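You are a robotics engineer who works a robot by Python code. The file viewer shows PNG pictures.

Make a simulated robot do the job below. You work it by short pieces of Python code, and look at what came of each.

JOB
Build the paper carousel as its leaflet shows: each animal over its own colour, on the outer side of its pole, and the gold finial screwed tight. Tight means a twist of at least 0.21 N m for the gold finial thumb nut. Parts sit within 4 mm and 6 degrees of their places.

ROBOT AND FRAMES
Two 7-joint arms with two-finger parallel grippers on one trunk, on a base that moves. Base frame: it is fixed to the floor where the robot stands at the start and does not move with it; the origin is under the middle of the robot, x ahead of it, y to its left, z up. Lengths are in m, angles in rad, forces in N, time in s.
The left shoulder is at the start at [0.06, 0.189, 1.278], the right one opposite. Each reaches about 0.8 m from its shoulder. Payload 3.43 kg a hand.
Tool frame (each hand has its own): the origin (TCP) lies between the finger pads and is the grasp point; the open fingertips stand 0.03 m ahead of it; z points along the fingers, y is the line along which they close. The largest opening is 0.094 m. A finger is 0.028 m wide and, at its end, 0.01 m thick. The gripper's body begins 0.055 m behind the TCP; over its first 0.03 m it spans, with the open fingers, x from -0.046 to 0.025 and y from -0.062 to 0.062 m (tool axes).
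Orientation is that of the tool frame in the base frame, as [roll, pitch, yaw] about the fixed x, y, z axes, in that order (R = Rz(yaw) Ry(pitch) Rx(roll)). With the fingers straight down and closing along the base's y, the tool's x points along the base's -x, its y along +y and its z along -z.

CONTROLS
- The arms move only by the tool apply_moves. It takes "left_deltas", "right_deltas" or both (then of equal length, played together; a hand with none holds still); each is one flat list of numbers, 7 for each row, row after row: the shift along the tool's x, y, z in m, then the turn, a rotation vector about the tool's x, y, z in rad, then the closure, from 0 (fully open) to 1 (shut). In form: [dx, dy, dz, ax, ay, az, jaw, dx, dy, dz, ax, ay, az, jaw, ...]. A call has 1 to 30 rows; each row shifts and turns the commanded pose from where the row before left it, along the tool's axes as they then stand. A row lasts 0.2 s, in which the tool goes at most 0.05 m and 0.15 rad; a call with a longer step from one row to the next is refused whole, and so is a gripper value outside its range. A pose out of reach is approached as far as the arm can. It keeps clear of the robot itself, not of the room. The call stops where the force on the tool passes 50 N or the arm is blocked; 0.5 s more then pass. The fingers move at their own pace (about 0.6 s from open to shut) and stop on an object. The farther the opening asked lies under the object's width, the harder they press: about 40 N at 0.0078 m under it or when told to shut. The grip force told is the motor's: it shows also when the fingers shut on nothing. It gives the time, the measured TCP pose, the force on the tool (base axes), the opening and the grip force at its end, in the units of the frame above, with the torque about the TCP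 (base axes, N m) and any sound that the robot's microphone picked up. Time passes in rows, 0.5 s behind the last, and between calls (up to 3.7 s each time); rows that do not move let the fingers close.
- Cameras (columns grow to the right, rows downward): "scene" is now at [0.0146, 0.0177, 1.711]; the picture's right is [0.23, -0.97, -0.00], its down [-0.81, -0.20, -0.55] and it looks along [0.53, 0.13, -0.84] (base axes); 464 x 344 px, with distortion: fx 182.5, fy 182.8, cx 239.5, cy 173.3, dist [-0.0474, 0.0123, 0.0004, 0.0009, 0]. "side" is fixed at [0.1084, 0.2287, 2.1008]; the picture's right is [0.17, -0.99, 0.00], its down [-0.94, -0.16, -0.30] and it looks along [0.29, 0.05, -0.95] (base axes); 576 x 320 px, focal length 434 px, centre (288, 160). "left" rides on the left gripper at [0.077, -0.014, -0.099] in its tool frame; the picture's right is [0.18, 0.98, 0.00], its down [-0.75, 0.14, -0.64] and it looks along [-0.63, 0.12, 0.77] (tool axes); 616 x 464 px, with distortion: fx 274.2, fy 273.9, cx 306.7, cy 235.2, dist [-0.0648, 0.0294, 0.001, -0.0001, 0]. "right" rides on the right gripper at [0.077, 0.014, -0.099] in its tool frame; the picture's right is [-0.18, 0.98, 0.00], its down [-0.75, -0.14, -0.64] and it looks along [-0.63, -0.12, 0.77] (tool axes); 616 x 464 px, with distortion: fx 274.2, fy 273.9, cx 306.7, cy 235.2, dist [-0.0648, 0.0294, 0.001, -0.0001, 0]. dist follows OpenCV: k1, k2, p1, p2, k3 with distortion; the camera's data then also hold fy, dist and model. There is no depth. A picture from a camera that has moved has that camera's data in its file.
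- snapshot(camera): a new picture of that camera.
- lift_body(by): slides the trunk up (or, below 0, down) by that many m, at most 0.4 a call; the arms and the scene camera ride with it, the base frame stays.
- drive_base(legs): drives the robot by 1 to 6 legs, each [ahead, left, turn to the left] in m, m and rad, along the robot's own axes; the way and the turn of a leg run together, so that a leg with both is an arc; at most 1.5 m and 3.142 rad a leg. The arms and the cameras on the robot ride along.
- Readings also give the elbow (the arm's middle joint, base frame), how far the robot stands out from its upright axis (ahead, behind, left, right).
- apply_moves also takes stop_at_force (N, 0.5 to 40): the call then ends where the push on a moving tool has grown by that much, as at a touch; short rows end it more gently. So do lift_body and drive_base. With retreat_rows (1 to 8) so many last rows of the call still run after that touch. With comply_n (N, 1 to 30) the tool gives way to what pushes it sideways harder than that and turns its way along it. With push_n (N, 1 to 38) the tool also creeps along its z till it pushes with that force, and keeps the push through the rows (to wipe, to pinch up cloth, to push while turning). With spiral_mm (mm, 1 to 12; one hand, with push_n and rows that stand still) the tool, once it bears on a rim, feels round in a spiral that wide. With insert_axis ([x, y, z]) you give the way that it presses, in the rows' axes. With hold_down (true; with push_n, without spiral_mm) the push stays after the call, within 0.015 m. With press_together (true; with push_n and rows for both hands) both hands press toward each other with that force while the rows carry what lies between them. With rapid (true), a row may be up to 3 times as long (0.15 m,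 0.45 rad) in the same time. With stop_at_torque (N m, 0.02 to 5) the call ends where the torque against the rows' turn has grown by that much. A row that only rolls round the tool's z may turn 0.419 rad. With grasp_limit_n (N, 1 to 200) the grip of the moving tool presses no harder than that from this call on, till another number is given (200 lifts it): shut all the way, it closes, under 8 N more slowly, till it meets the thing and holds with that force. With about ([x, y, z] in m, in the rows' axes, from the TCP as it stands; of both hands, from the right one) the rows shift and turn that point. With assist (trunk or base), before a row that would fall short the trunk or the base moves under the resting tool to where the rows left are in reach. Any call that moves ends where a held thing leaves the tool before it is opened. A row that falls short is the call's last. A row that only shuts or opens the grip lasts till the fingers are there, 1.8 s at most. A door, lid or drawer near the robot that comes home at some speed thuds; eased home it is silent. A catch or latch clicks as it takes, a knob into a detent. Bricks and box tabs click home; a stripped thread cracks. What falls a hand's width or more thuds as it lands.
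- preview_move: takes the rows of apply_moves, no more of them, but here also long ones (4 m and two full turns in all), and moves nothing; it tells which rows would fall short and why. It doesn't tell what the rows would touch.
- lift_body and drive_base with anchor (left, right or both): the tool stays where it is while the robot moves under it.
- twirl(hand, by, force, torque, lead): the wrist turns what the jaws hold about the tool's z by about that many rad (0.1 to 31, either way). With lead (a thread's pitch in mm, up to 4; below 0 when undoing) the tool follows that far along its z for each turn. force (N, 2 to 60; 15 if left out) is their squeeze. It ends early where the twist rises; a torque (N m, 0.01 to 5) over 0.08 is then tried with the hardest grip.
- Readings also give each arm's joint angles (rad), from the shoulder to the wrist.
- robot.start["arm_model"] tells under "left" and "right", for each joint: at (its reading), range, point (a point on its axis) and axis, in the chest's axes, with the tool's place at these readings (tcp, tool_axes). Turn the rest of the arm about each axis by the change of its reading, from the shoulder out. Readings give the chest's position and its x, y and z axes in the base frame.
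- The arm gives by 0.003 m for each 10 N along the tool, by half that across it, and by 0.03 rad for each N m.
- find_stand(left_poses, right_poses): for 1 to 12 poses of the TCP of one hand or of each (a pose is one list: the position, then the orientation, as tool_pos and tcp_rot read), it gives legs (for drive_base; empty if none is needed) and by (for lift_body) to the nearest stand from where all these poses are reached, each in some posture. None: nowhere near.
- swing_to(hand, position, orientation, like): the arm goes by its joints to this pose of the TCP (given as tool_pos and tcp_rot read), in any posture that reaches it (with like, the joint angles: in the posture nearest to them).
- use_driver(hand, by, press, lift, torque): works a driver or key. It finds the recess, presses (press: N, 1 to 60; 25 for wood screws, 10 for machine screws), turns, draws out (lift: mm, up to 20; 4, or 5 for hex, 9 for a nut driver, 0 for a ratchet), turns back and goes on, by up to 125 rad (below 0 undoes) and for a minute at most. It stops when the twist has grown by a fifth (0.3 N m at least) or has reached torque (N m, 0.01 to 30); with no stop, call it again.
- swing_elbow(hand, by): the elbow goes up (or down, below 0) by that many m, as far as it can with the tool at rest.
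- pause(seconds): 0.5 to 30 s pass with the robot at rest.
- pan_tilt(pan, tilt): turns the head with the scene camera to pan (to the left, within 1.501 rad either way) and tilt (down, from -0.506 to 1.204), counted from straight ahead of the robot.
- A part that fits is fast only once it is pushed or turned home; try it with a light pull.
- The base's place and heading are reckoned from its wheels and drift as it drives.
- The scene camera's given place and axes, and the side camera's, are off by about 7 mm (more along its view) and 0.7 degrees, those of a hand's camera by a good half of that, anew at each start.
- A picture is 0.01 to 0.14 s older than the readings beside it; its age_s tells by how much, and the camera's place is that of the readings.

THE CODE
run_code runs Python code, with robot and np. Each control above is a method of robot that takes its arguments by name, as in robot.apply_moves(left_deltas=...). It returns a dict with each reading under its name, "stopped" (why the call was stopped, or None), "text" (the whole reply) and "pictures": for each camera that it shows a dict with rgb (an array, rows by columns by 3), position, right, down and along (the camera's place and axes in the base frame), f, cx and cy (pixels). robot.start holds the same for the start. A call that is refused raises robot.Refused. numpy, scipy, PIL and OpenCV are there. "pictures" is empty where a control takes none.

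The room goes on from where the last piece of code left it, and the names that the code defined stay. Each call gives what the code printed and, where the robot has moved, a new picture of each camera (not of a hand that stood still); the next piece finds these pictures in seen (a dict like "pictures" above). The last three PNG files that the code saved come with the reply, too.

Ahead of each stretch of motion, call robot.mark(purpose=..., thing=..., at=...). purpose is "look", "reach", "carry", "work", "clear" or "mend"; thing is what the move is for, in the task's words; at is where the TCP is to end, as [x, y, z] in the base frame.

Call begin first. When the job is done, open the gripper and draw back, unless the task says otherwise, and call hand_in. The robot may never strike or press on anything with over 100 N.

Request:
begin()

```text
The code runs in /workdir/runs/start0.
t: 0.0
left_tool_pos: [0.296, 0.3741, 1.1484]
left_tcp_rot: [-3.141, -0.002, 3.141]
left_contact_force: [0.3, -0.2, -0.3]
left_ft_torque: [-0.01, -0.03, -0.01]
left_gripper_width: 0.0941
left_finger_force: 0.0
left_joint angles: [0.672, 0.005, 0.545, 1.972, 0.0, 0.62, -0.672]
left_elbow: [0.1486, 0.2612, 1.5556]
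right_tool_pos: [0.3994, -0.3033, 1.071]
right_tcp_rot: [-3.141, -0.001, -3.142]
right_contact_force: [0.1, -0.1, 0.3]
right_ft_torque: [-0.01, -0.01, 0.02]
right_gripper_width: 0.094
right_finger_force: 0.1
right_joint angles: [0.323, 0.456, 0.353, 1.885, 0.0, 0.449, -0.323]
right_elbow: [0.2572, -0.257, 1.5056]
trunk travel left (down, up): [-0.85, 0.14]
robot x, y, heading: [-0.0022, -0.0033, 0.001]
stands out: [0.451, 0.23, 0.437, 0.364]
chest position: [0.0013, -0.0002, 1.2773]
chest axes: [[1.0, 0.0, -0.0012], [0.0, 1.0, -0.0001], [0.0012, 0.0001, 1.0]]
head pan, tilt: [0.237, 0.991]
at 0 s; pictures: scene, right, left, side
```

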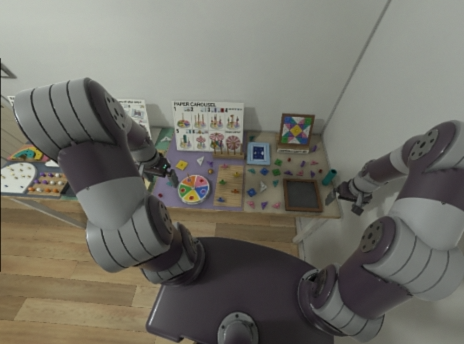

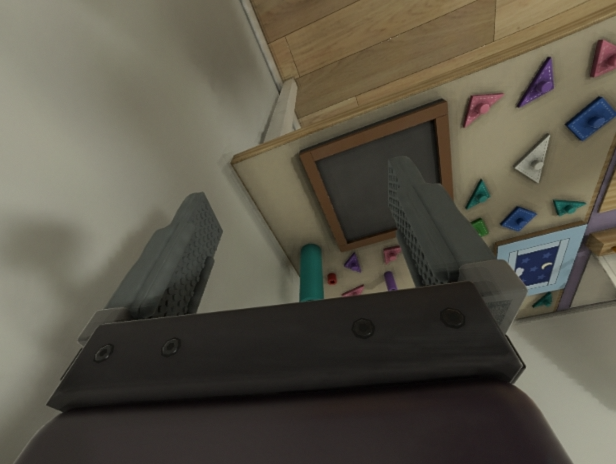

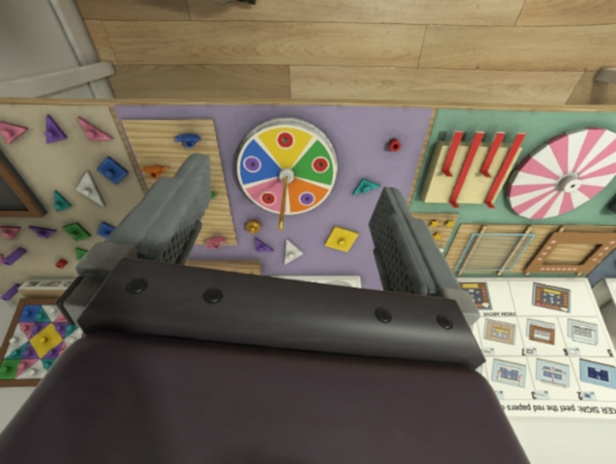

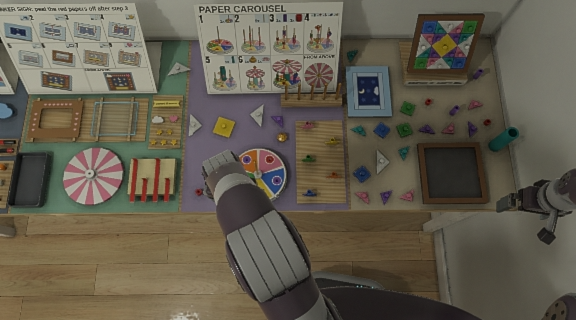

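```python
import numpy as np, cv2
from PIL import Image
print(robot.start.keys())
for k,v in robot.start['pictures'].items():
    print(k,{a:(b if a!='rgb' else b.shape) for a,b in v.items()})
def crop(pic,box,s,name):
    im=Image.fromarray(pic['rgb']).crop(box)
    im=im.resize((im.width*s,im.height*s),Image.LANCZOS); im.save(name)
P=robot.start['pictures']
crop(P['side'],(185,0,360,110),8,'a.png')
crop(P['side'],(175,70,375,220),7,'b.png')
crop(P['left'],(100,90,440,300),4,'c.png')
print(robot.start['arm_model'])
```

```text
dict_keys(['stopped', 'text', 't', 'left_tool_pos', 'left_tcp_rot', 'left_contact_force', 'left_ft_torque', 'left_gripper_width', 'left_finger_force', 'left_joint angles', 'left_elbow', 'right_tool_pos', 'right_tcp_rot', 'right_contact_force', 'right_ft_torque', 'right_gripper_width', 'right_finger_force', 'right_joint angles', 'right_elbow', 'trunk travel left (down, up)', 'robot x, y, heading', 'stands out', 'chest position', 'chest axes', 'head pan, tilt', 'pictures', 'arm_model'])
scene {'position': array([0.0146, 0.0177, 1.711 ]), 'right': array([ 2.344e-01, -9.721e-01, -2.000e-04]), 'down': array([-0.8137, -0.1961, -0.5472]), 'along': array([ 0.5319,  0.1284, -0.837 ]), 'f': 182.5, 'cx': 239.5, 'cy': 173.3, 'fy': 182.8, 'dist': array([-0.0474,  0.0123,  0.0004,  0.0009,  0.    ]), 'model': 'radial', 'age_s': 0.107, 'rgb': (344, 464, 3)}
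right {'position': array([ 0.3224, -0.287 ,  1.1701]), 'right': array([ 1.810e-01,  9.835e-01, -7.000e-04]), 'down': array([ 0.7555, -0.1386,  0.6403]), 'along': array([ 0.6297, -0.1164, -0.7681]), 'f': 274.2, 'cx': 306.7, 'cy': 235.2, 'fy': 273.9, 'dist': array([-0.0648,  0.0294,  0.001 , -0.0001,  0.    ]), 'model': 'radial', 'age_s': 0.116, 'rgb': (464, 616, 3)}
left {'position': array([0.2179, 0.3612, 1.2477]), 'right': array([-1.850e-01,  9.827e-01,  2.000e-04]), 'down': array([0.7541, 0.1418, 0.6414]), 'along': array([ 0.6303,  0.1188, -0.7673]), 'f': 274.2, 'cx': 306.7, 'cy': 235.2, 'fy': 273.9, 'dist': array([-0.0648,  0.0294,  0.001 , -0.0001,  0.    ]), 'model': 'radial', 'age_s': 0.127, 'rgb': (464, 616, 3)}
side {'position': array([0.1084, 0.2287, 2.1008]), 'right': array([ 0.1655, -0.9862,  0.    ]), 'down': array([-0.9413, -0.158 , -0.2984]), 'along': array([ 0.2943,  0.0494, -0.9545]), 'f': 434.2, 'cx': 288.0, 'cy': 160.0, 'age_s': 0.101, 'rgb': (320, 576, 3)}
{'left': {'at': [0.67213, 0.00576, 0.54384, 1.97152, -0.00035, 0.62029, -0.67195], 'range': [[-2.25147, 2.25147], [-0.31416, 2.70526], [-0.45379, 1.65806], [0.03491, 2.56563], [-2.86234, 2.86234], [-2.00713, 0.95993], [-3.00197, 3.00197]], 'point': [[0.0586, 0.1887, -0.0995], [0.0585, 0.1887, 0.0005], [0.0591, 0.1892, 0.1593], [0.147, 0.2593, 0.2766], [0.2085, 0.3082, 0.2264], [0.2923, 0.3748, 0.0769], [0.2924, 0.3748, 0.0069]], 'axis': [[-0.0012, -0.0001, 1.0], [-0.6227, 0.7825, -0.0006], [-0.6227, 0.7825, -0.0006], [-0.6227, 0.7825, -0.0006], [-0.4558, -0.3621, 0.8131], [-0.6225, 0.7826, -0.0005], [-0.0011, -0.0003, 1.0]], 'slides': [False, False, False, False, False, False, False], 'tcp': [0.2925, 0.3749, -0.1281], 'tool_axes': [[-1.0, 0.0, -0.0011], [0.0, 1.0, 0.0003], [0.0011, 0.0003, -1.0]]}, 'right':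 {'at': [0.32341, 0.45588, 0.35168, 1.88478, -0.00017, 0.44925, -0.32341], 'range': [[-2.25147, 2.25147], [-0.31416, 2.70526], [-0.45379, 1.65806], [0.03491, 2.56563], [-2.86234, 2.86234], [-2.00713, 0.95993], [-3.00197, 3.00197]], 'point': [[0.0586, -0.189, -0.0996], [0.0585, -0.189, 0.0004], [0.1246, -0.2112, 0.1431], [0.256, -0.2553, 0.2279], [0.3214, -0.2772, 0.1651], [0.3973, -0.3025, -0.0005], [0.3974, -0.3025, -0.0705]], 'axis': [[0.0012, 0.0001, -1.0], [0.3178, 0.9482, 0.0005], [0.3178, 0.9482, 0.0005], [0.3178, 0.9482, 0.0005], [0.4129, -0.1379, -0.9003], [0.3177, 0.9482, 0.0004], [0.0012, 0.0001, -1.0]], 'slides': [False, False, False, False, False, False, False], 'tcp': [0.3975, -0.3025, -0.2055], 'tool_axes': [[-1.0, -0.0001, -0.0012], [-0.0001, 1.0, 0.0001], [0.0012, 0.0001, -1.0]]}}
at 0 s; pictures: a.png, b.png, c.png
```

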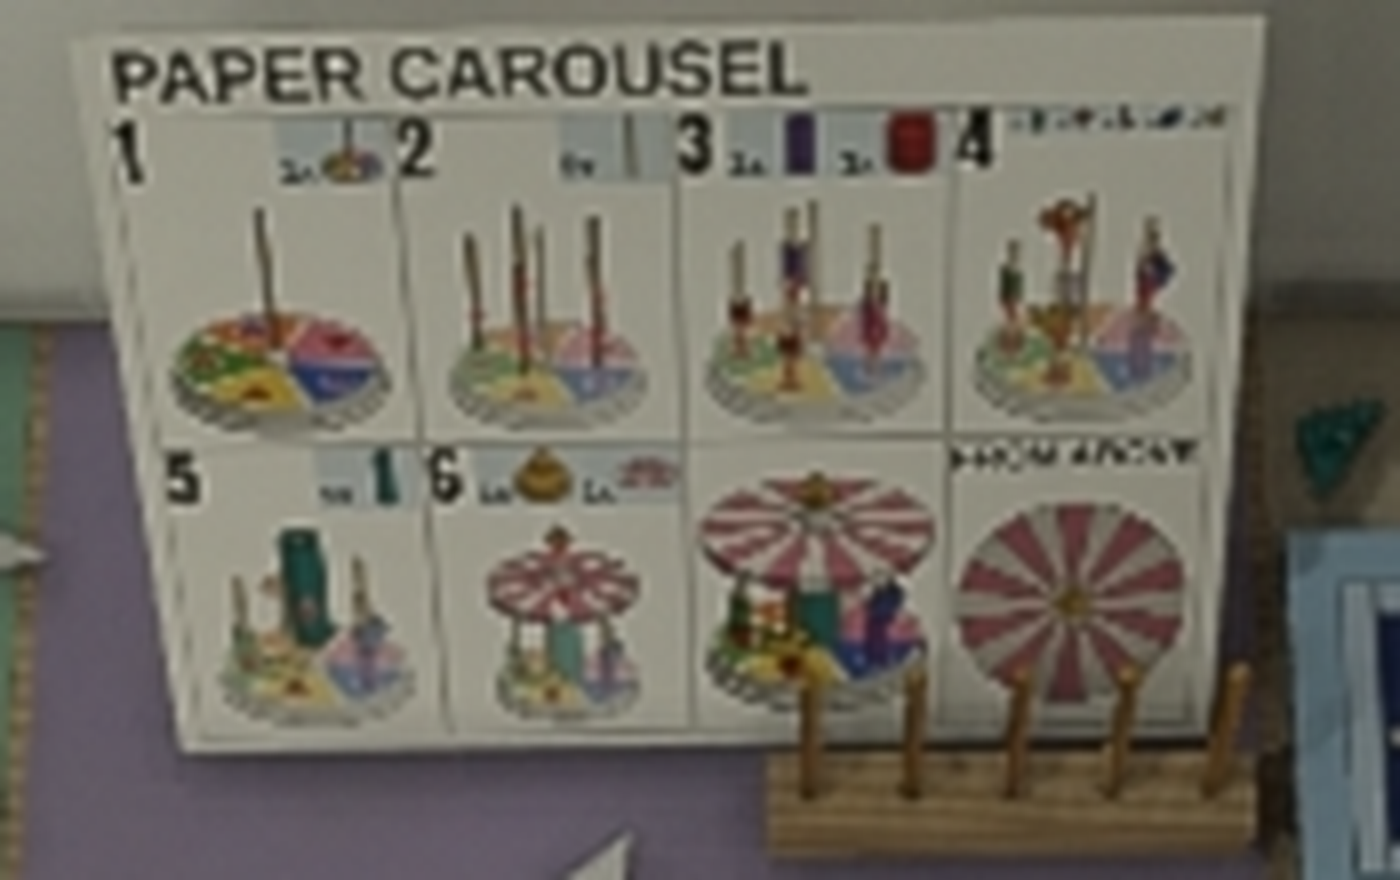

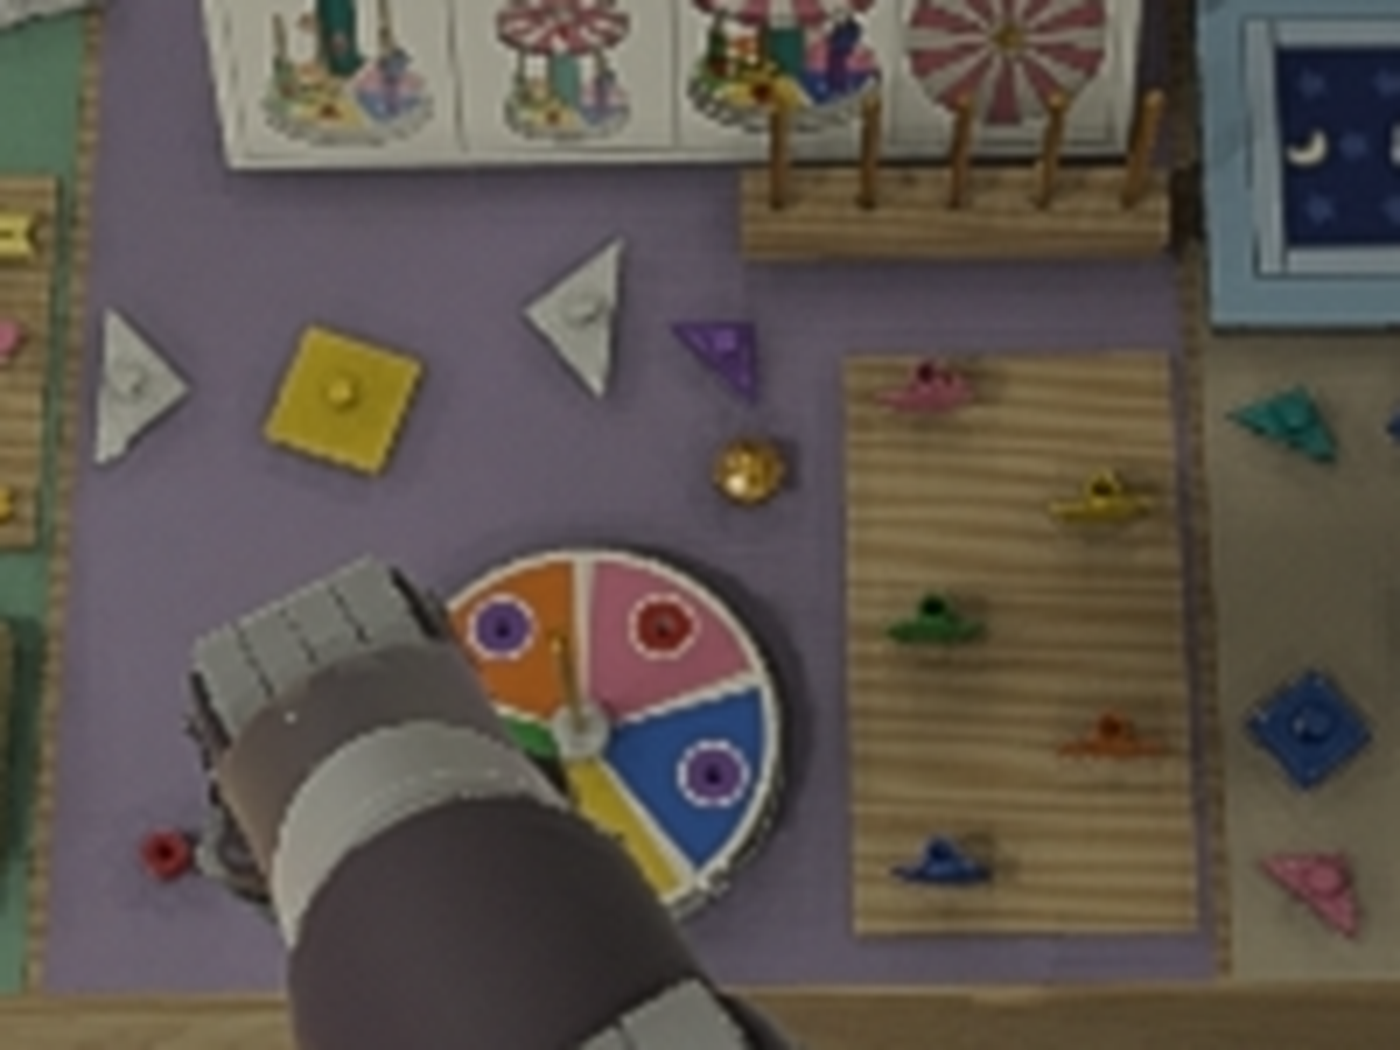

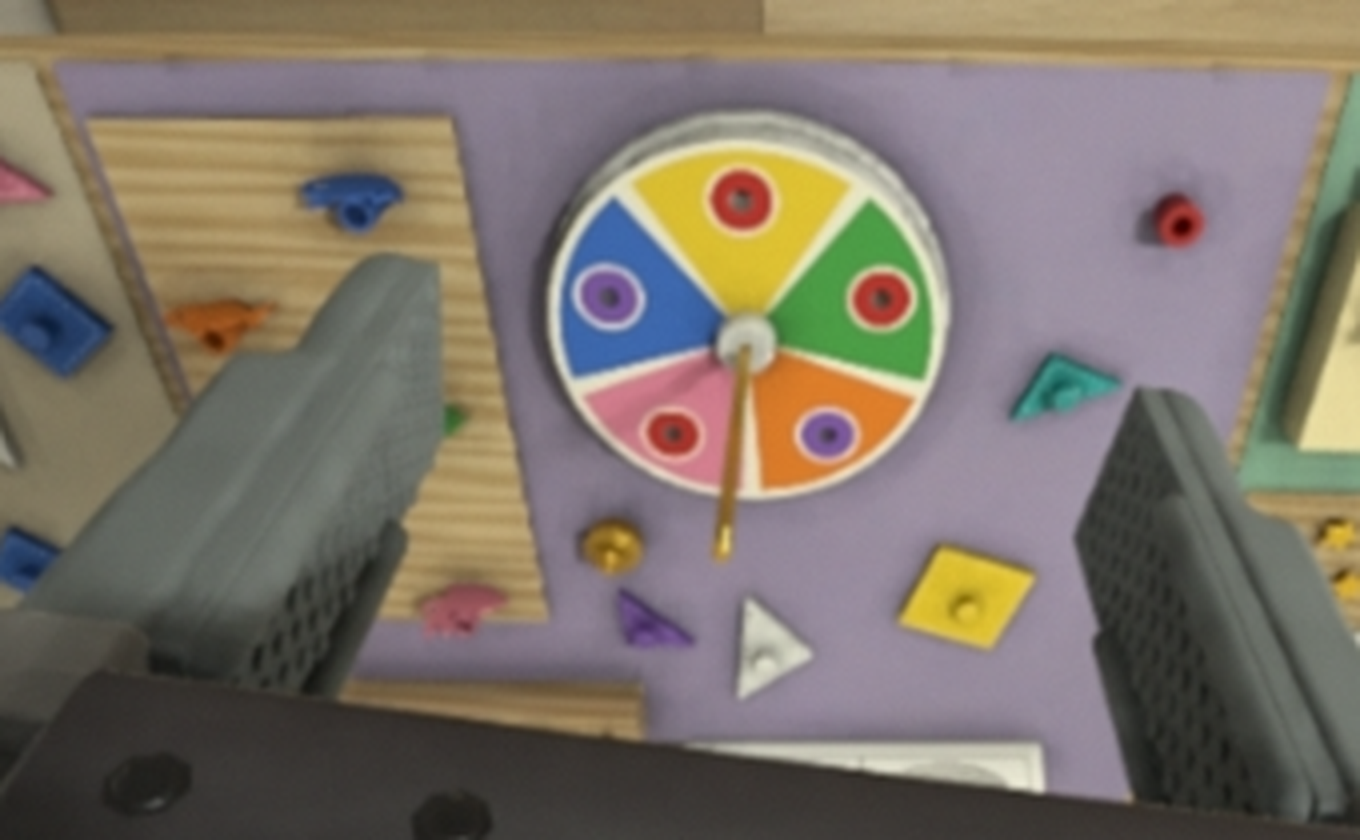

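```python
crop(P['side'],(340,40,540,220),7,'a.png')
crop(P['side'],(0,70,210,220),7,'b.png')
crop(P['scene'],(140,90,360,230),7,'c.png')
```

```text
at 0 s; pictures: a.png, b.png, c.png
```

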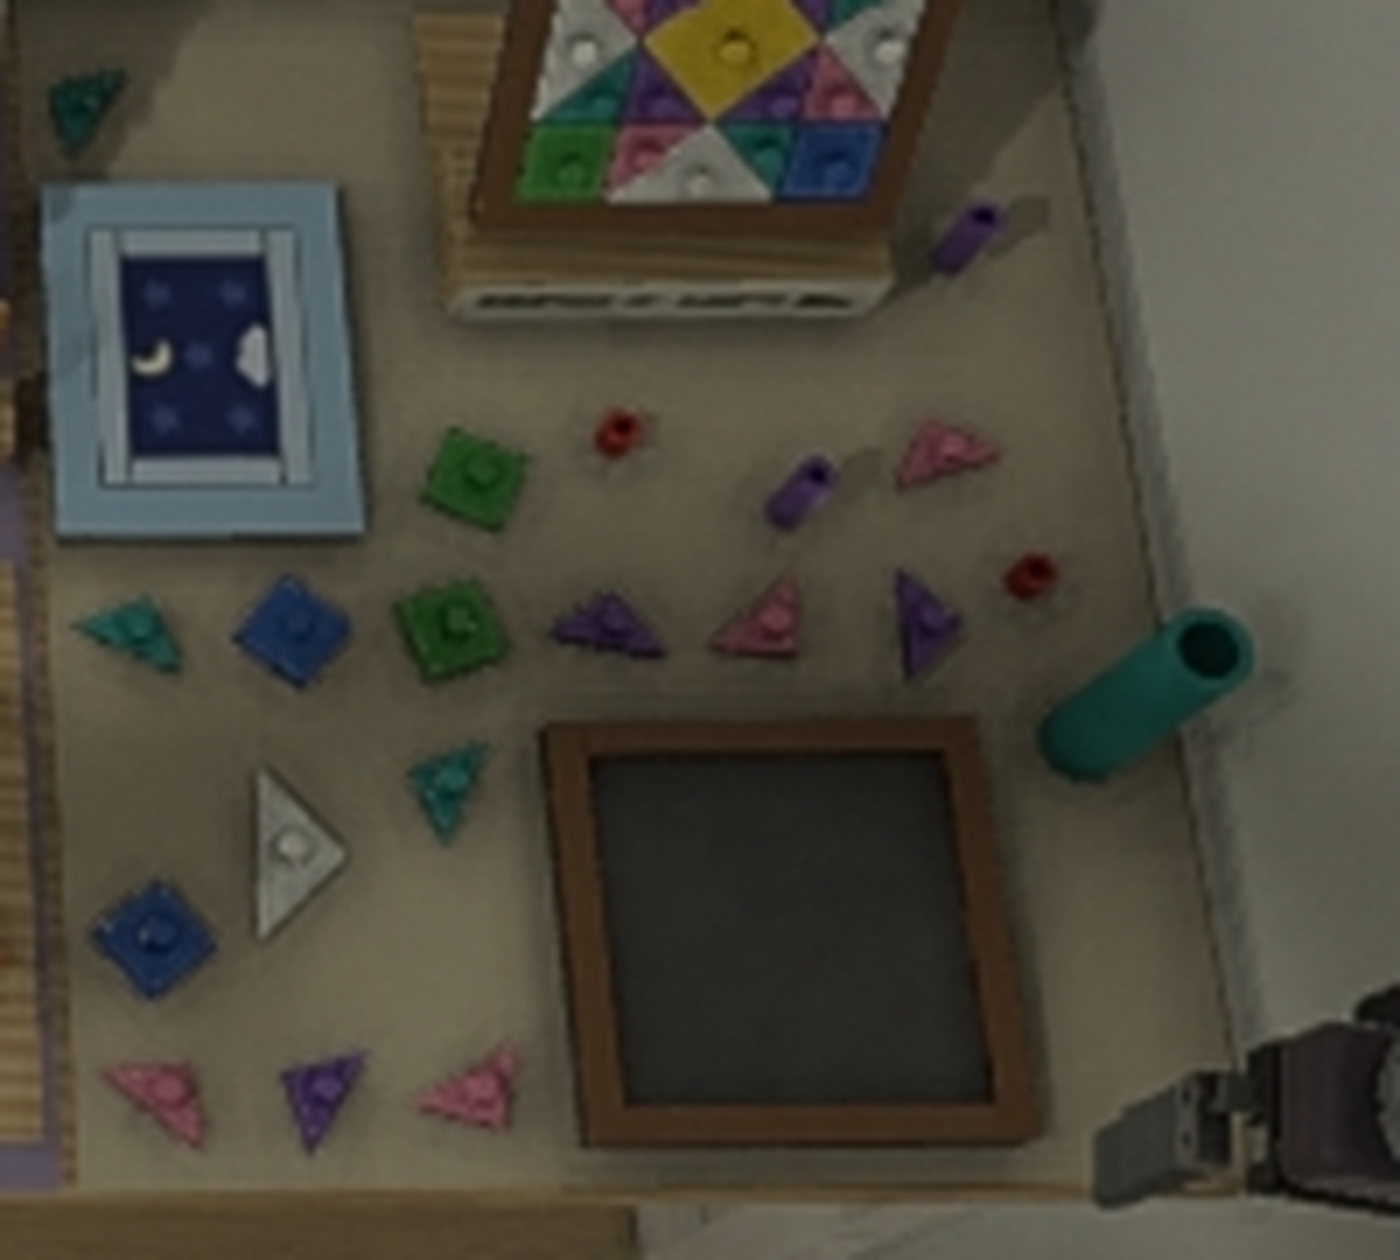

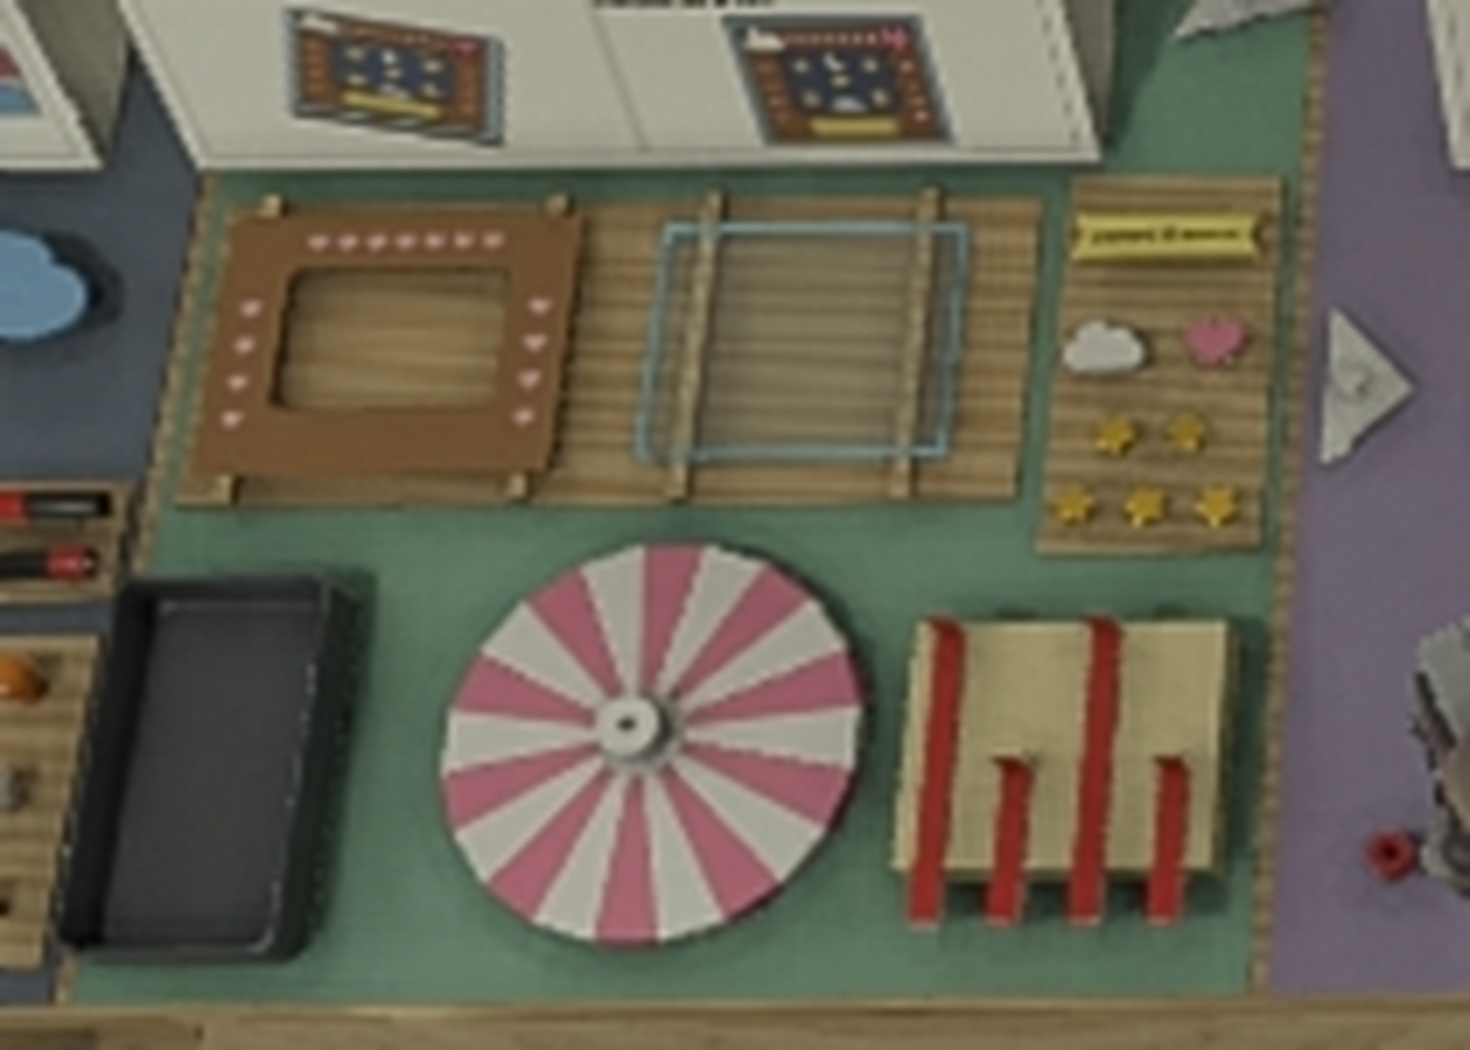

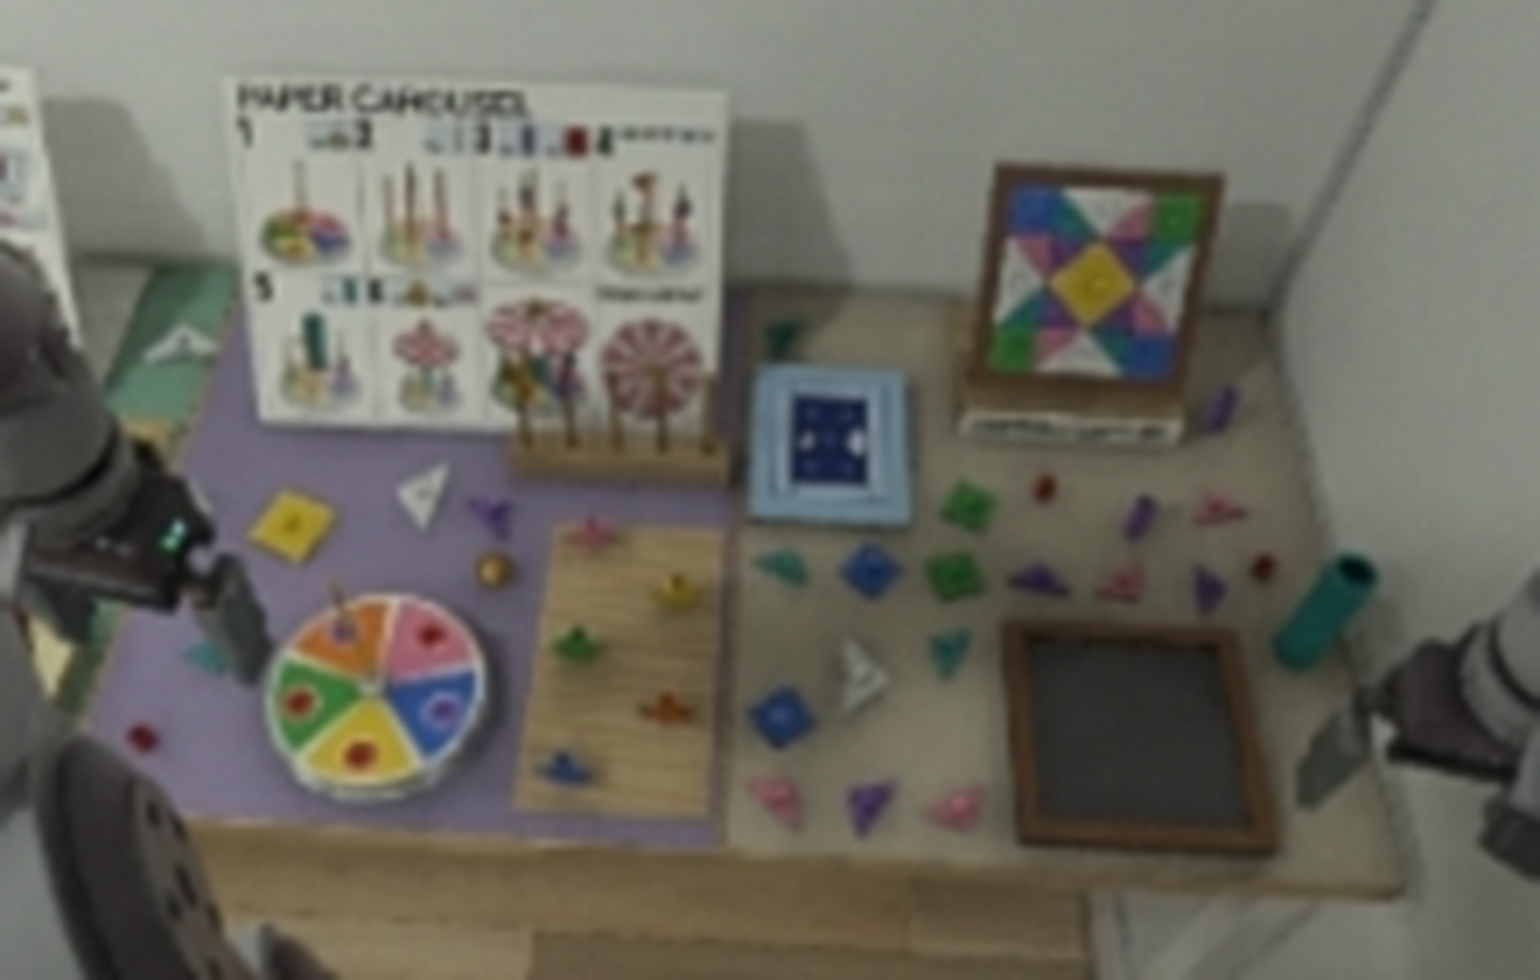

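```python
crop(P['right'],(270,130,616,330),4,'a.png')
crop(P['left'],(0,100,160,390),5,'b.png')
crop(P['left'],(400,100,616,300),6,'c.png')
```

```text
at 0 s; pictures: a.png, b.png, c.png
```

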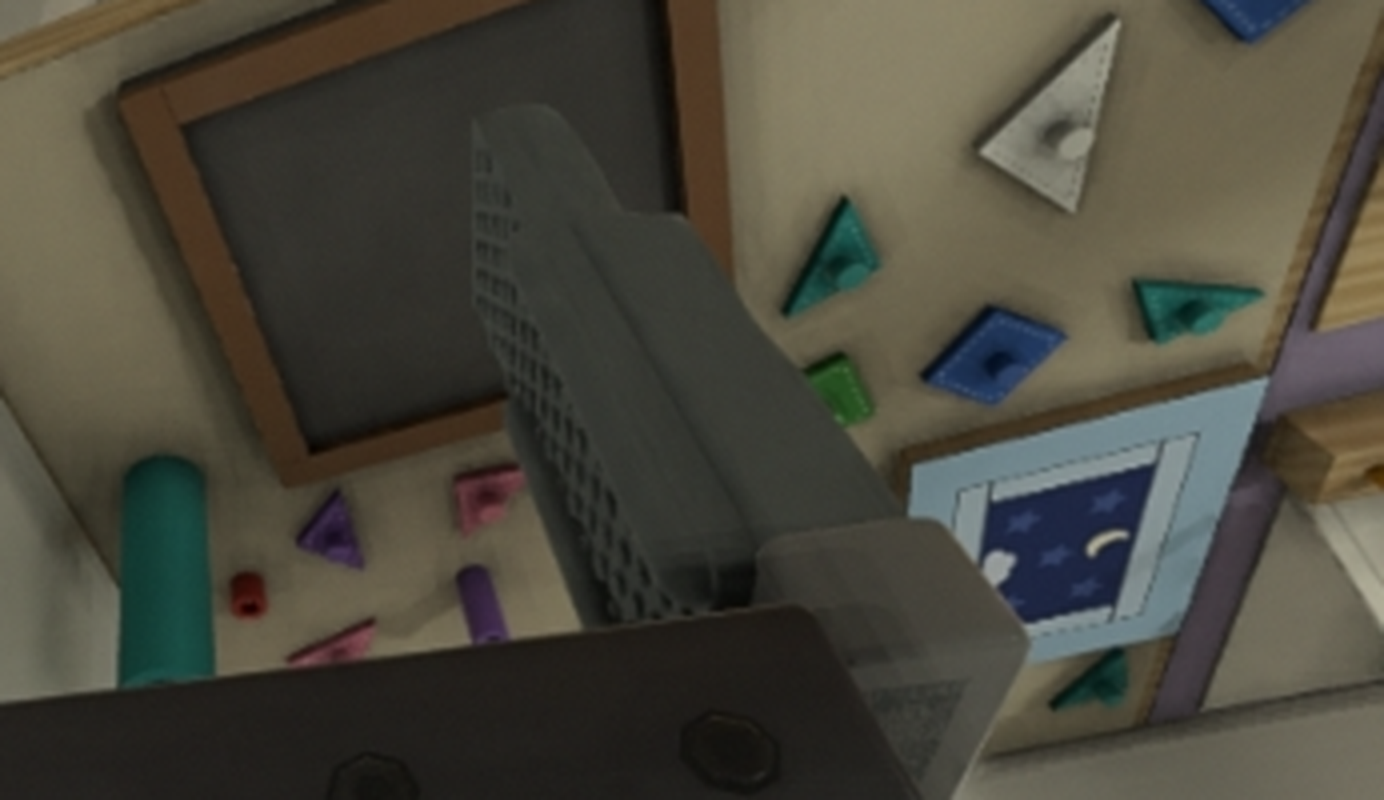

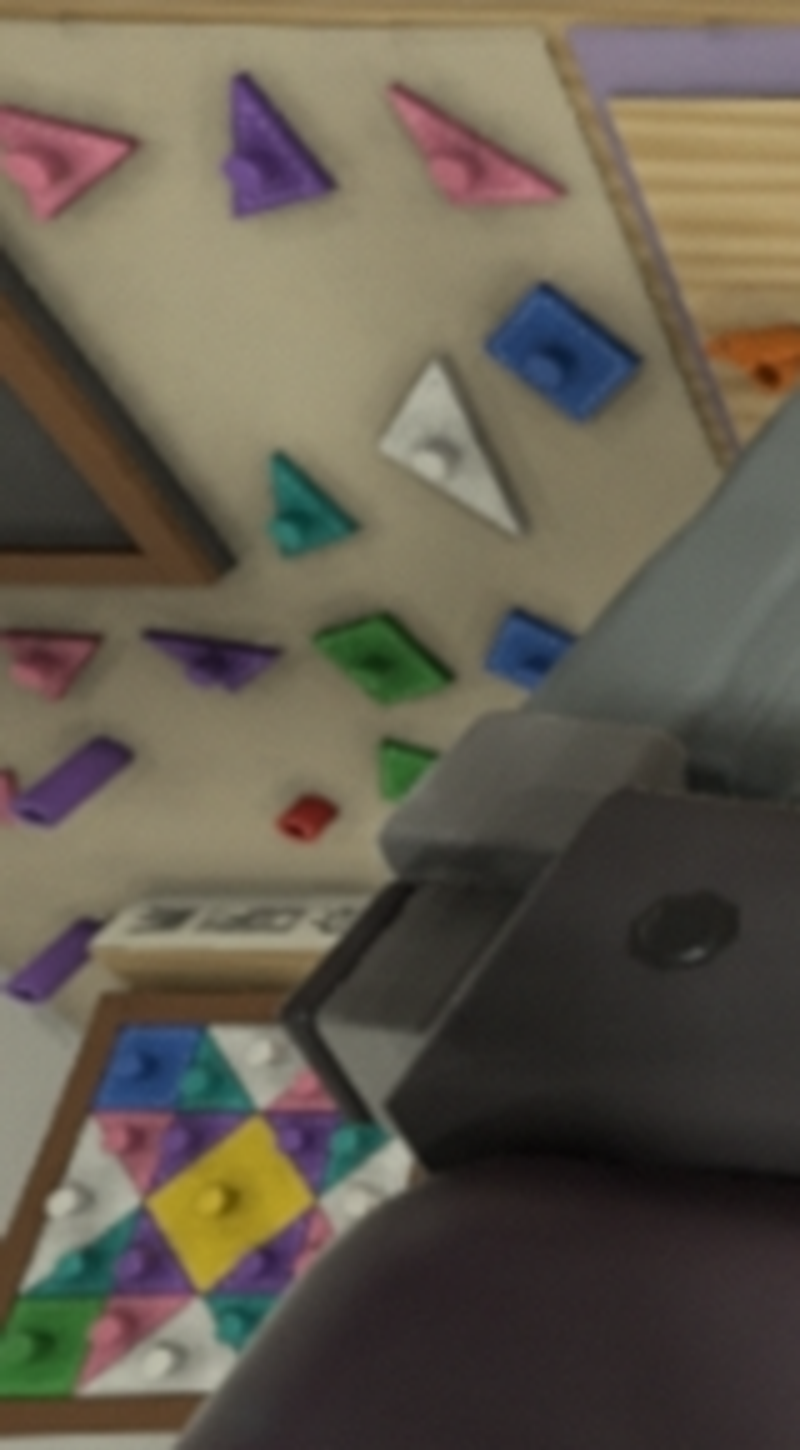

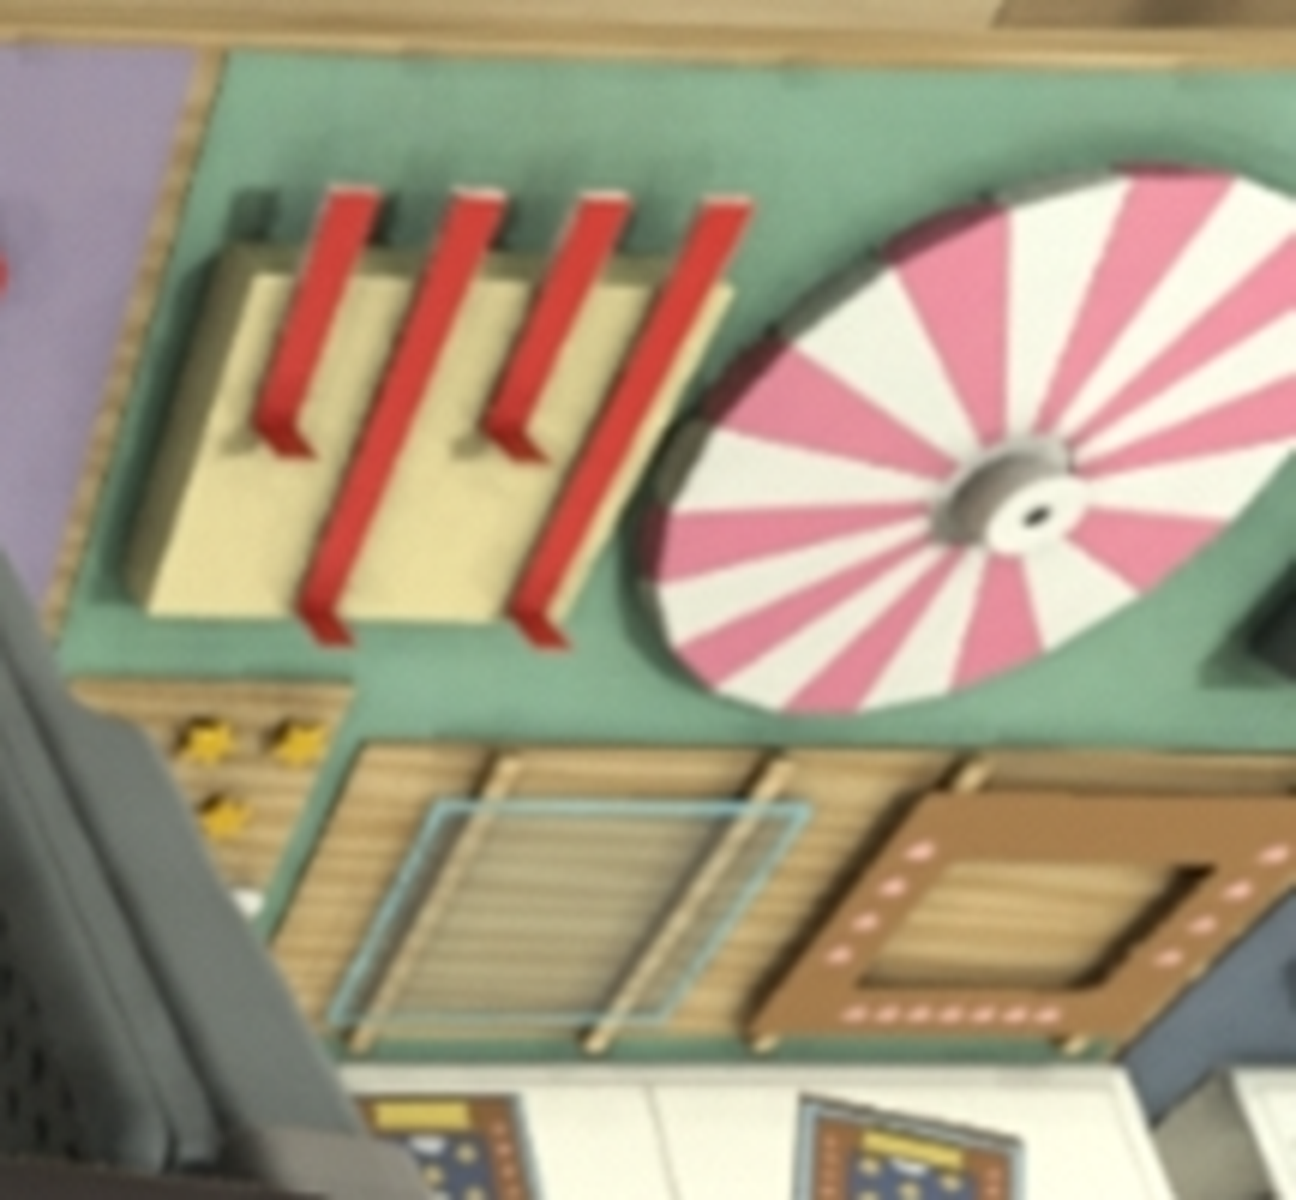

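```python
from scipy.spatial.transform import Rotation as Rot
from scipy.optimize import least_squares
np.set_printoptions(precision=4,suppress=True,linewidth=150)
def camR(p):
    R=np.array([p['right'],p['down'],p['along']]).T
    U,S,Vt=np.linalg.svd(R); return U@Vt
def K(p): return np.array([[p['f'],0,p['cx']],[0,p.get('fy',p['f']),p['cy']],[0,0,1]])
def ray(p,uv):
    d=p.get('dist',np.zeros(5))
    x=cv2.undistortPointsIter(np.array([[uv]],float),K(p),np.array(d,float),None,None,(3,50,1e-9))[0,0]
    v=camR(p)@np.array([x[0],x[1],1]); return np.array(p['position']),v/np.linalg.norm(v)
def proj(p,X):
    X=np.atleast_2d(X); c=(X-p['position'])@camR(p)
    uv,_=cv2.projectPoints(c.reshape(-1,1,3),np.zeros(3),np.zeros(3),K(p),np.array(p.get('dist',np.zeros(5)),float))
    return uv.reshape(-1,2).squeeze()
def onz(p,uv,z):
    o,v=ray(p,uv); return o+v*(z-o[2])/v[2]
def tri(obs):
    A=np.zeros((3,3));b=np.zeros(3)
    for p,uv in obs:
        o,v=ray(p,uv); M=np.eye(3)-np.outer(v,v); A+=M;b+=M@o
    X=np.linalg.solve(A,b)
    return X,[np.round(proj(p,X)-uv,1).tolist() for p,uv in obs]
def cp(box,s,x,y): return (box[0]+x/s-0.5,box[1]+y/s-0.5)
L=lambda x,y:('left',cp((100,90),4,x,y))
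L2=lambda x,y:('left',cp((0,100),5,x,y))
L3=lambda x,y:('left',cp((400,100),6,x,y))
S=lambda x,y:('side',cp((175,70),7,x,y))
S2=lambda x,y:('side',cp((340,40),7,x,y))
S3=lambda x,y:('side',cp((0,70),7,x,y))
C=lambda x,y:('scene',cp((140,90),7,x,y))
Rr=lambda x,y:('right',cp((270,130),4,x,y))
obs={
'h_orange':[L(828,436),S(502,628),C(343,629)],
'h_pink':[L(673,434),S(662,627),C(431,635)],
'h_blue':[L(609,297),S(712,774),C(442,711)],
'h_yellow':[L(742,200),C(359,756)],
'h_green':[L(882,298),C(298,702)],
'hub':[L(746,344),S(578,732),C(375,685)],
'mast':[L(722,552),S(560,637),C(337,585)],
'red0':[L(1182,226),S(165,852),C(141,736)],
'finial':[L(612,550),S(748,472),C(492,570)],
'ysq':[L(966,608),S(341,392),C(292,522)],
'a_blue':[L(357,216),S(940,850)],
'a_orange':[L(215,340),S(1110,727)],
'a_pink':[L(463,627),S(930,372)],
'tray_nl':[L(452,118),S(853,935),C(513,808)],
'tray_nr':[L(88,120),S(1198,928),C(708,818)],
'tray_fl':[L(549,620),S(845,356),C(555,523)],
'red1':[L2(297,826),S2(623,426),C(1046,484)],
'red2':[Rr(248,607),S2(1039,570),C(1266,563)],
'pur1':[L2(35,812),S2(818,473),Rr(490,641),C(1146,503)],
'pur2':[L2(25,992),S2(984,215),C(1228,396)],
'col':[S2(1208,648),C(1356,570)],
'colbase':[S2(1082,742),C(1299,652),Rr(165,485)],
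'canopy':[L3(1037,516),S3(627,724)],
'wtri':[L2(432,460),S2(293,848),Rr(1074,144)],
'teal':[L2(288,530),S2(452,782),Rr(850,274)],
'fr1':[L2(218,582),S2(541,722),C(1001,622)],
'fr2':[Rr(120,94),S2(1042,1138),C(1277,848)],
'fr3':[Rr(285,486),S2(977,716),C(1238,628)],
'bluefr':[Rr(912,466),S2(368,534),C(914,524)],
'bluefr2':[Rr(1268,379),S2(56,536),C(747,520)],
'pole1':[S(778,105),C(522,362)],
'pole5':[S(1153,99),C(710,376)],
'pole1b':[S(778,205),C(528,443)],
'pole5b':[S(1136,202),C(708,450)],
}
for k,o in obs.items():
    print(k,*tri([(P[c],uv) for c,uv in o]))
```

```text
h_orange [0.4701 0.416  0.8411] [[4.3, 0.7], [0.7, 2.7], [1.1, -1.2]]
h_pink [0.4828 0.3479 0.8387] [[3.4, 0.4], [0.7, 2.7], [0.8, -1.3]]
h_blue [0.4202 0.3155 0.8419] [[3.2, -0.2], [0.4, 2.8], [0.8, -1.6]]
h_yellow [0.3587 0.3577 0.8609] [[0.8, -4.6], [0.4, -1.2]]
h_green [0.3805 0.4119 0.8781] [[0.4, -3.3], [0.2, -0.9]]
hub [0.4292 0.3736 0.8431] [[4.2, -0.6], [1.0, 2.7], [0.9, -1.6]]
mast [0.4316 0.3728 0.9782] [[4.2, -0.4], [0.7, 2.5], [0.8, -1.4]]
red0 [0.3584 0.5482 0.8054] [[6.3, -1.4], [0.3, 1.8], [2.0, -1.3]]
finial [0.5632 0.3245 0.8257] [[3.3, 0.3], [0.5, 3.0], [0.9, -1.4]]
ysq [0.5778 0.5135 0.8121] [[4.9, 0.1], [1.0, 2.4], [1.4, -1.1]]
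a_blue [0.4082 0.215  0.8422] [[1.3, 2.5], [0.5, 1.2]]
a_orange [0.4746 0.1506 0.8393] [[1.6, 2.2], [0.6, 1.3]]
a_pink [0.629  0.2499 0.8299] [[2.2, 1.6], [1.4, 1.1]]
tray_nl [0.3685 0.2458 0.8128] [[2.5, -1.5], [0.3, 2.4], [0.7, -1.7]]
tray_nr [0.3967 0.1006 0.8077] [[1.9, -0.8], [-0.1, 2.5], [0.6, -1.6]]
tray_fl [0.6324 0.2921 0.8089] [[2.9, 0.6], [0.3, 2.9], [0.9, -1.2]]
red1 [ 0.77   -0.1209  0.8154] [[2.6, 0.8], [-0.0, 2.8], [0.6, -1.0]]
red2 [ 0.7373 -0.3141  0.8092] [[-0.2, -2.6], [-0.3, 1.4], [0.4, -1.5]]
pur1 [ 0.7492 -0.2024  0.8412] [[2.3, 1.0], [0.1, 2.4], [0.1, -1.3], [0.6, -1.2]]
pur2 [ 0.891  -0.2711  0.8411] [[3.1, 0.6], [-0.1, 2.9], [0.7, -1.0]]
col [ 0.6865 -0.3608  0.8721] [[-0.3, 0.0], [0.2, -0.0]]
colbase [ 0.6634 -0.3442  0.793 ] [[0.1, 1.4], [-0.1, -1.6], [-1.0, -2.6]]
canopy [0.3652 0.8941 0.8093] [[0.7, -0.7], [0.2, -0.4]]
wtri [0.5458 0.0074 0.8167] [[1.7, 1.4], [0.6, 1.4], [0.1, 1.1]]
teal [ 0.5897 -0.0599  0.8155] [[1.8, 1.0], [0.7, 1.1], [0.5, 0.8]]
fr1 [ 0.6187 -0.0955  0.8156] [[2.4, -0.2], [0.2, 2.8], [0.4, -1.5]]
fr2 [ 0.4777 -0.329   0.7889] [[-1.7, -1.0], [-1.3, 0.9], [0.3, -0.9]]
fr3 [ 0.6621 -0.2892  0.8082] [[-0.9, -1.8], [-0.3, 1.2], [0.1, -1.2]]
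bluefr [ 0.7022 -0.009   0.8105] [[-1.3, -0.6], [-0.5, 1.7], [0.0, -1.1]]
bluefr2 [0.6776 0.1328 0.8075] [[-1.4, -1.5], [-0.8, 2.0], [0.4, -1.5]]
pole1 [0.7083 0.3383 0.9132] [[-0.5, 0.4], [0.3, -0.2]]
pole5 [0.7425 0.1804 0.9013] [[-1.4, 0.8], [0.7, -0.4]]
pole1b [0.7068 0.3414 0.8102] [[-1.4, 1.0], [0.7, -0.5]]
pole5b [0.7338 0.1784 0.8145] [[-1.6, 1.0], [0.8, -0.5]]
at 0 s; pictures: none, as the robot has not moved
```

```python
def adj(p,d):
    R=camR(p); R2=R@Rot.from_rotvec(d[3:]).as_matrix()
    q=dict(p); q['position']=np.array(p['position'])+R@d[:3]; q['right'],q['down'],q['along']=R2.T; return q
cams=['left','right','side','scene']
keys=list(obs)
X0=np.array([tri([(P[c],uv) for c,uv in obs[k]])[0] for k in keys])
def res(x):
    D={c:x[6*i:6*i+6] for i,c in enumerate(cams)}
    Q={c:adj(P[c],D[c]) for c in cams}
    X=x[24:].reshape(-1,3); r=[]
    for k,Xk in zip(keys,X):
        for c,uv in obs[k]: r+=list((proj(Q[c],Xk)-uv)/0.5)
    for c in cams:
        s=0.55 if c in('left','right') else 1
        r+=list(D[c][:3]/(0.005*s))+list(D[c][3:]/(0.008*s))
    hz=[X[keys.index(k)][2] for k in keys if k.startswith('h_')]
    r+=list((np.array(hz)-np.mean(hz))/0.0005)
    return np.array(r)
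sol=least_squares(res,np.r_[np.zeros(24),X0.ravel()],loss='soft_l1',x_scale=0.005)
D0={c:sol.x[6*i:6*i+6] for i,c in enumerate(cams)}
print(D0)
Q={c:adj(P[c],D0[c]) for c in cams}
W={}
for k,o in obs.items():
    W[k],e=tri([(Q[c],uv) for c,uv in o]); print(k,W[k],e)
```

```text
{'left': array([ 0.0026, -0.0001, -0.0068, -0.0023,  0.0025, -0.0016]), 'right': array([-0.0014,  0.0001,  0.0011,  0.0002, -0.0029,  0.002 ]), 'side': array([ 0.0006, -0.0007,  0.0024, -0.0054,  0.0043,  0.001 ]), 'scene': array([ 0.0012, -0.0021,  0.0057,  0.0053,  0.0079, -0.0013])}
h_orange [0.474  0.413  0.8359] [[0.0, 0.6], [-0.1, 0.1], [0.1, 0.1]]
h_pink [0.4876 0.3444 0.832 ] [[0.0, 0.2], [0.1, -0.0], [-0.0, 0.1]]
h_blue [0.4249 0.3118 0.8334] [[0.1, 0.2], [-0.1, 0.2], [0.1, -0.0]]
h_yellow [0.3734 0.3599 0.8347] [[0.0, -0.2], [0.0, -0.1]]
h_green [0.4031 0.4217 0.8375] [[-0.1, 0.4], [-0.0, 0.1]]
hub [0.434  0.3707 0.835 ] [[0.4, -0.4], [0.3, 0.0], [-0.0, -0.1]]
mast [0.4354 0.3698 0.9738] [[-0.6, -0.9], [0.0, -0.3], [-0.2, -0.1]]
red0 [0.3564 0.5397 0.8161] [[0.3, -0.1], [-0.0, 0.1], [0.1, -0.1]]
finial [0.5677 0.3205 0.821 ] [[0.1, -0.2], [-0.1, 0.2], [0.1, -0.2]]
ysq [0.5783 0.5086 0.8139] [[0.4, -0.0], [0.2, 0.1], [0.1, -0.1]]
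a_blue [0.409  0.2099 0.8306] [[0.1, 0.1], [0.0, 0.1]]
a_orange [0.4744 0.1458 0.8333] [[-0.0, -0.0], [-0.0, -0.0]]
a_pink [0.6249 0.2475 0.8322] [[-0.2, -0.1], [-0.1, -0.1]]
tray_nl [0.3721 0.2411 0.8051] [[-0.0, -0.3], [0.0, -0.1], [-0.0, -0.0]]
tray_nr [0.3994 0.0947 0.804 ] [[-0.0, 0.2], [-0.2, 0.1], [0.1, 0.0]]
tray_fl [0.6365 0.2876 0.8059] [[-0.1, -0.0], [-0.2, 0.1], [0.1, -0.0]]
red1 [ 0.7712 -0.1261  0.8177] [[0.1, 0.4], [-0.1, 0.0], [0.1, 0.1]]
red2 [ 0.7292 -0.3165  0.8214] [[0.1, -0.3], [-0.0, 0.0], [0.1, -0.1]]
pur1 [ 0.7494 -0.2069  0.8435] [[-0.1, 0.3], [-0.2, -0.0], [-0.2, -0.0], [0.0, 0.1]]
pur2 [ 0.8909 -0.2756  0.8452] [[0.1, 0.2], [-0.1, 0.1], [0.1, 0.0]]
col [ 0.6569 -0.3443  0.9227] [[0.3, -0.0], [-0.2, 0.0]]
colbase [ 0.6537 -0.3445  0.8097] [[0.5, 0.3], [-0.4, -0.2], [-0.4, -0.2]]
canopy [0.3538 0.8699 0.8374] [[-0.0, 0.0], [-0.0, 0.0]]
wtri [0.5445 0.0032 0.8164] [[-0.2, -0.1], [-0.1, -0.1], [-0.1, -0.2]]
teal [ 0.588  -0.0641  0.8158] [[-0.2, -0.6], [0.1, -0.4], [0.3, -0.1]]
fr1 [ 0.6205 -0.1011  0.8166] [[0.1, -0.4], [0.1, 0.2], [-0.0, -0.2]]
fr2 [ 0.467  -0.3252  0.8194] [[0.5, -0.1], [-0.4, -0.2], [0.4, 0.2]]
fr3 [ 0.6538 -0.2913  0.8225] [[-0.1, 0.5], [0.1, -0.1], [-0.2, 0.2]]
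bluefr [ 0.6981 -0.0161  0.8183] [[-0.3, 0.8], [0.2, 0.0], [-0.2, 0.2]]
bluefr2 [0.6749 0.1244 0.8137] [[-0.1, -0.5], [-0.1, 0.2], [0.1, -0.2]]
pole1 [0.6935 0.3248 0.9374] [[0.9, -0.6], [-0.5, 0.3]]
pole5 [0.7237 0.1709 0.9305] [[0.0, -0.0], [-0.0, 0.0]]
pole1b [0.6914 0.3271 0.8387] [[0.1, -0.1], [-0.0, 0.0]]
pole5b [0.7141 0.1685 0.8484] [[-0.2, 0.1], [0.1, -0.1]]
at 0 s; pictures: none, as the robot has not moved
```

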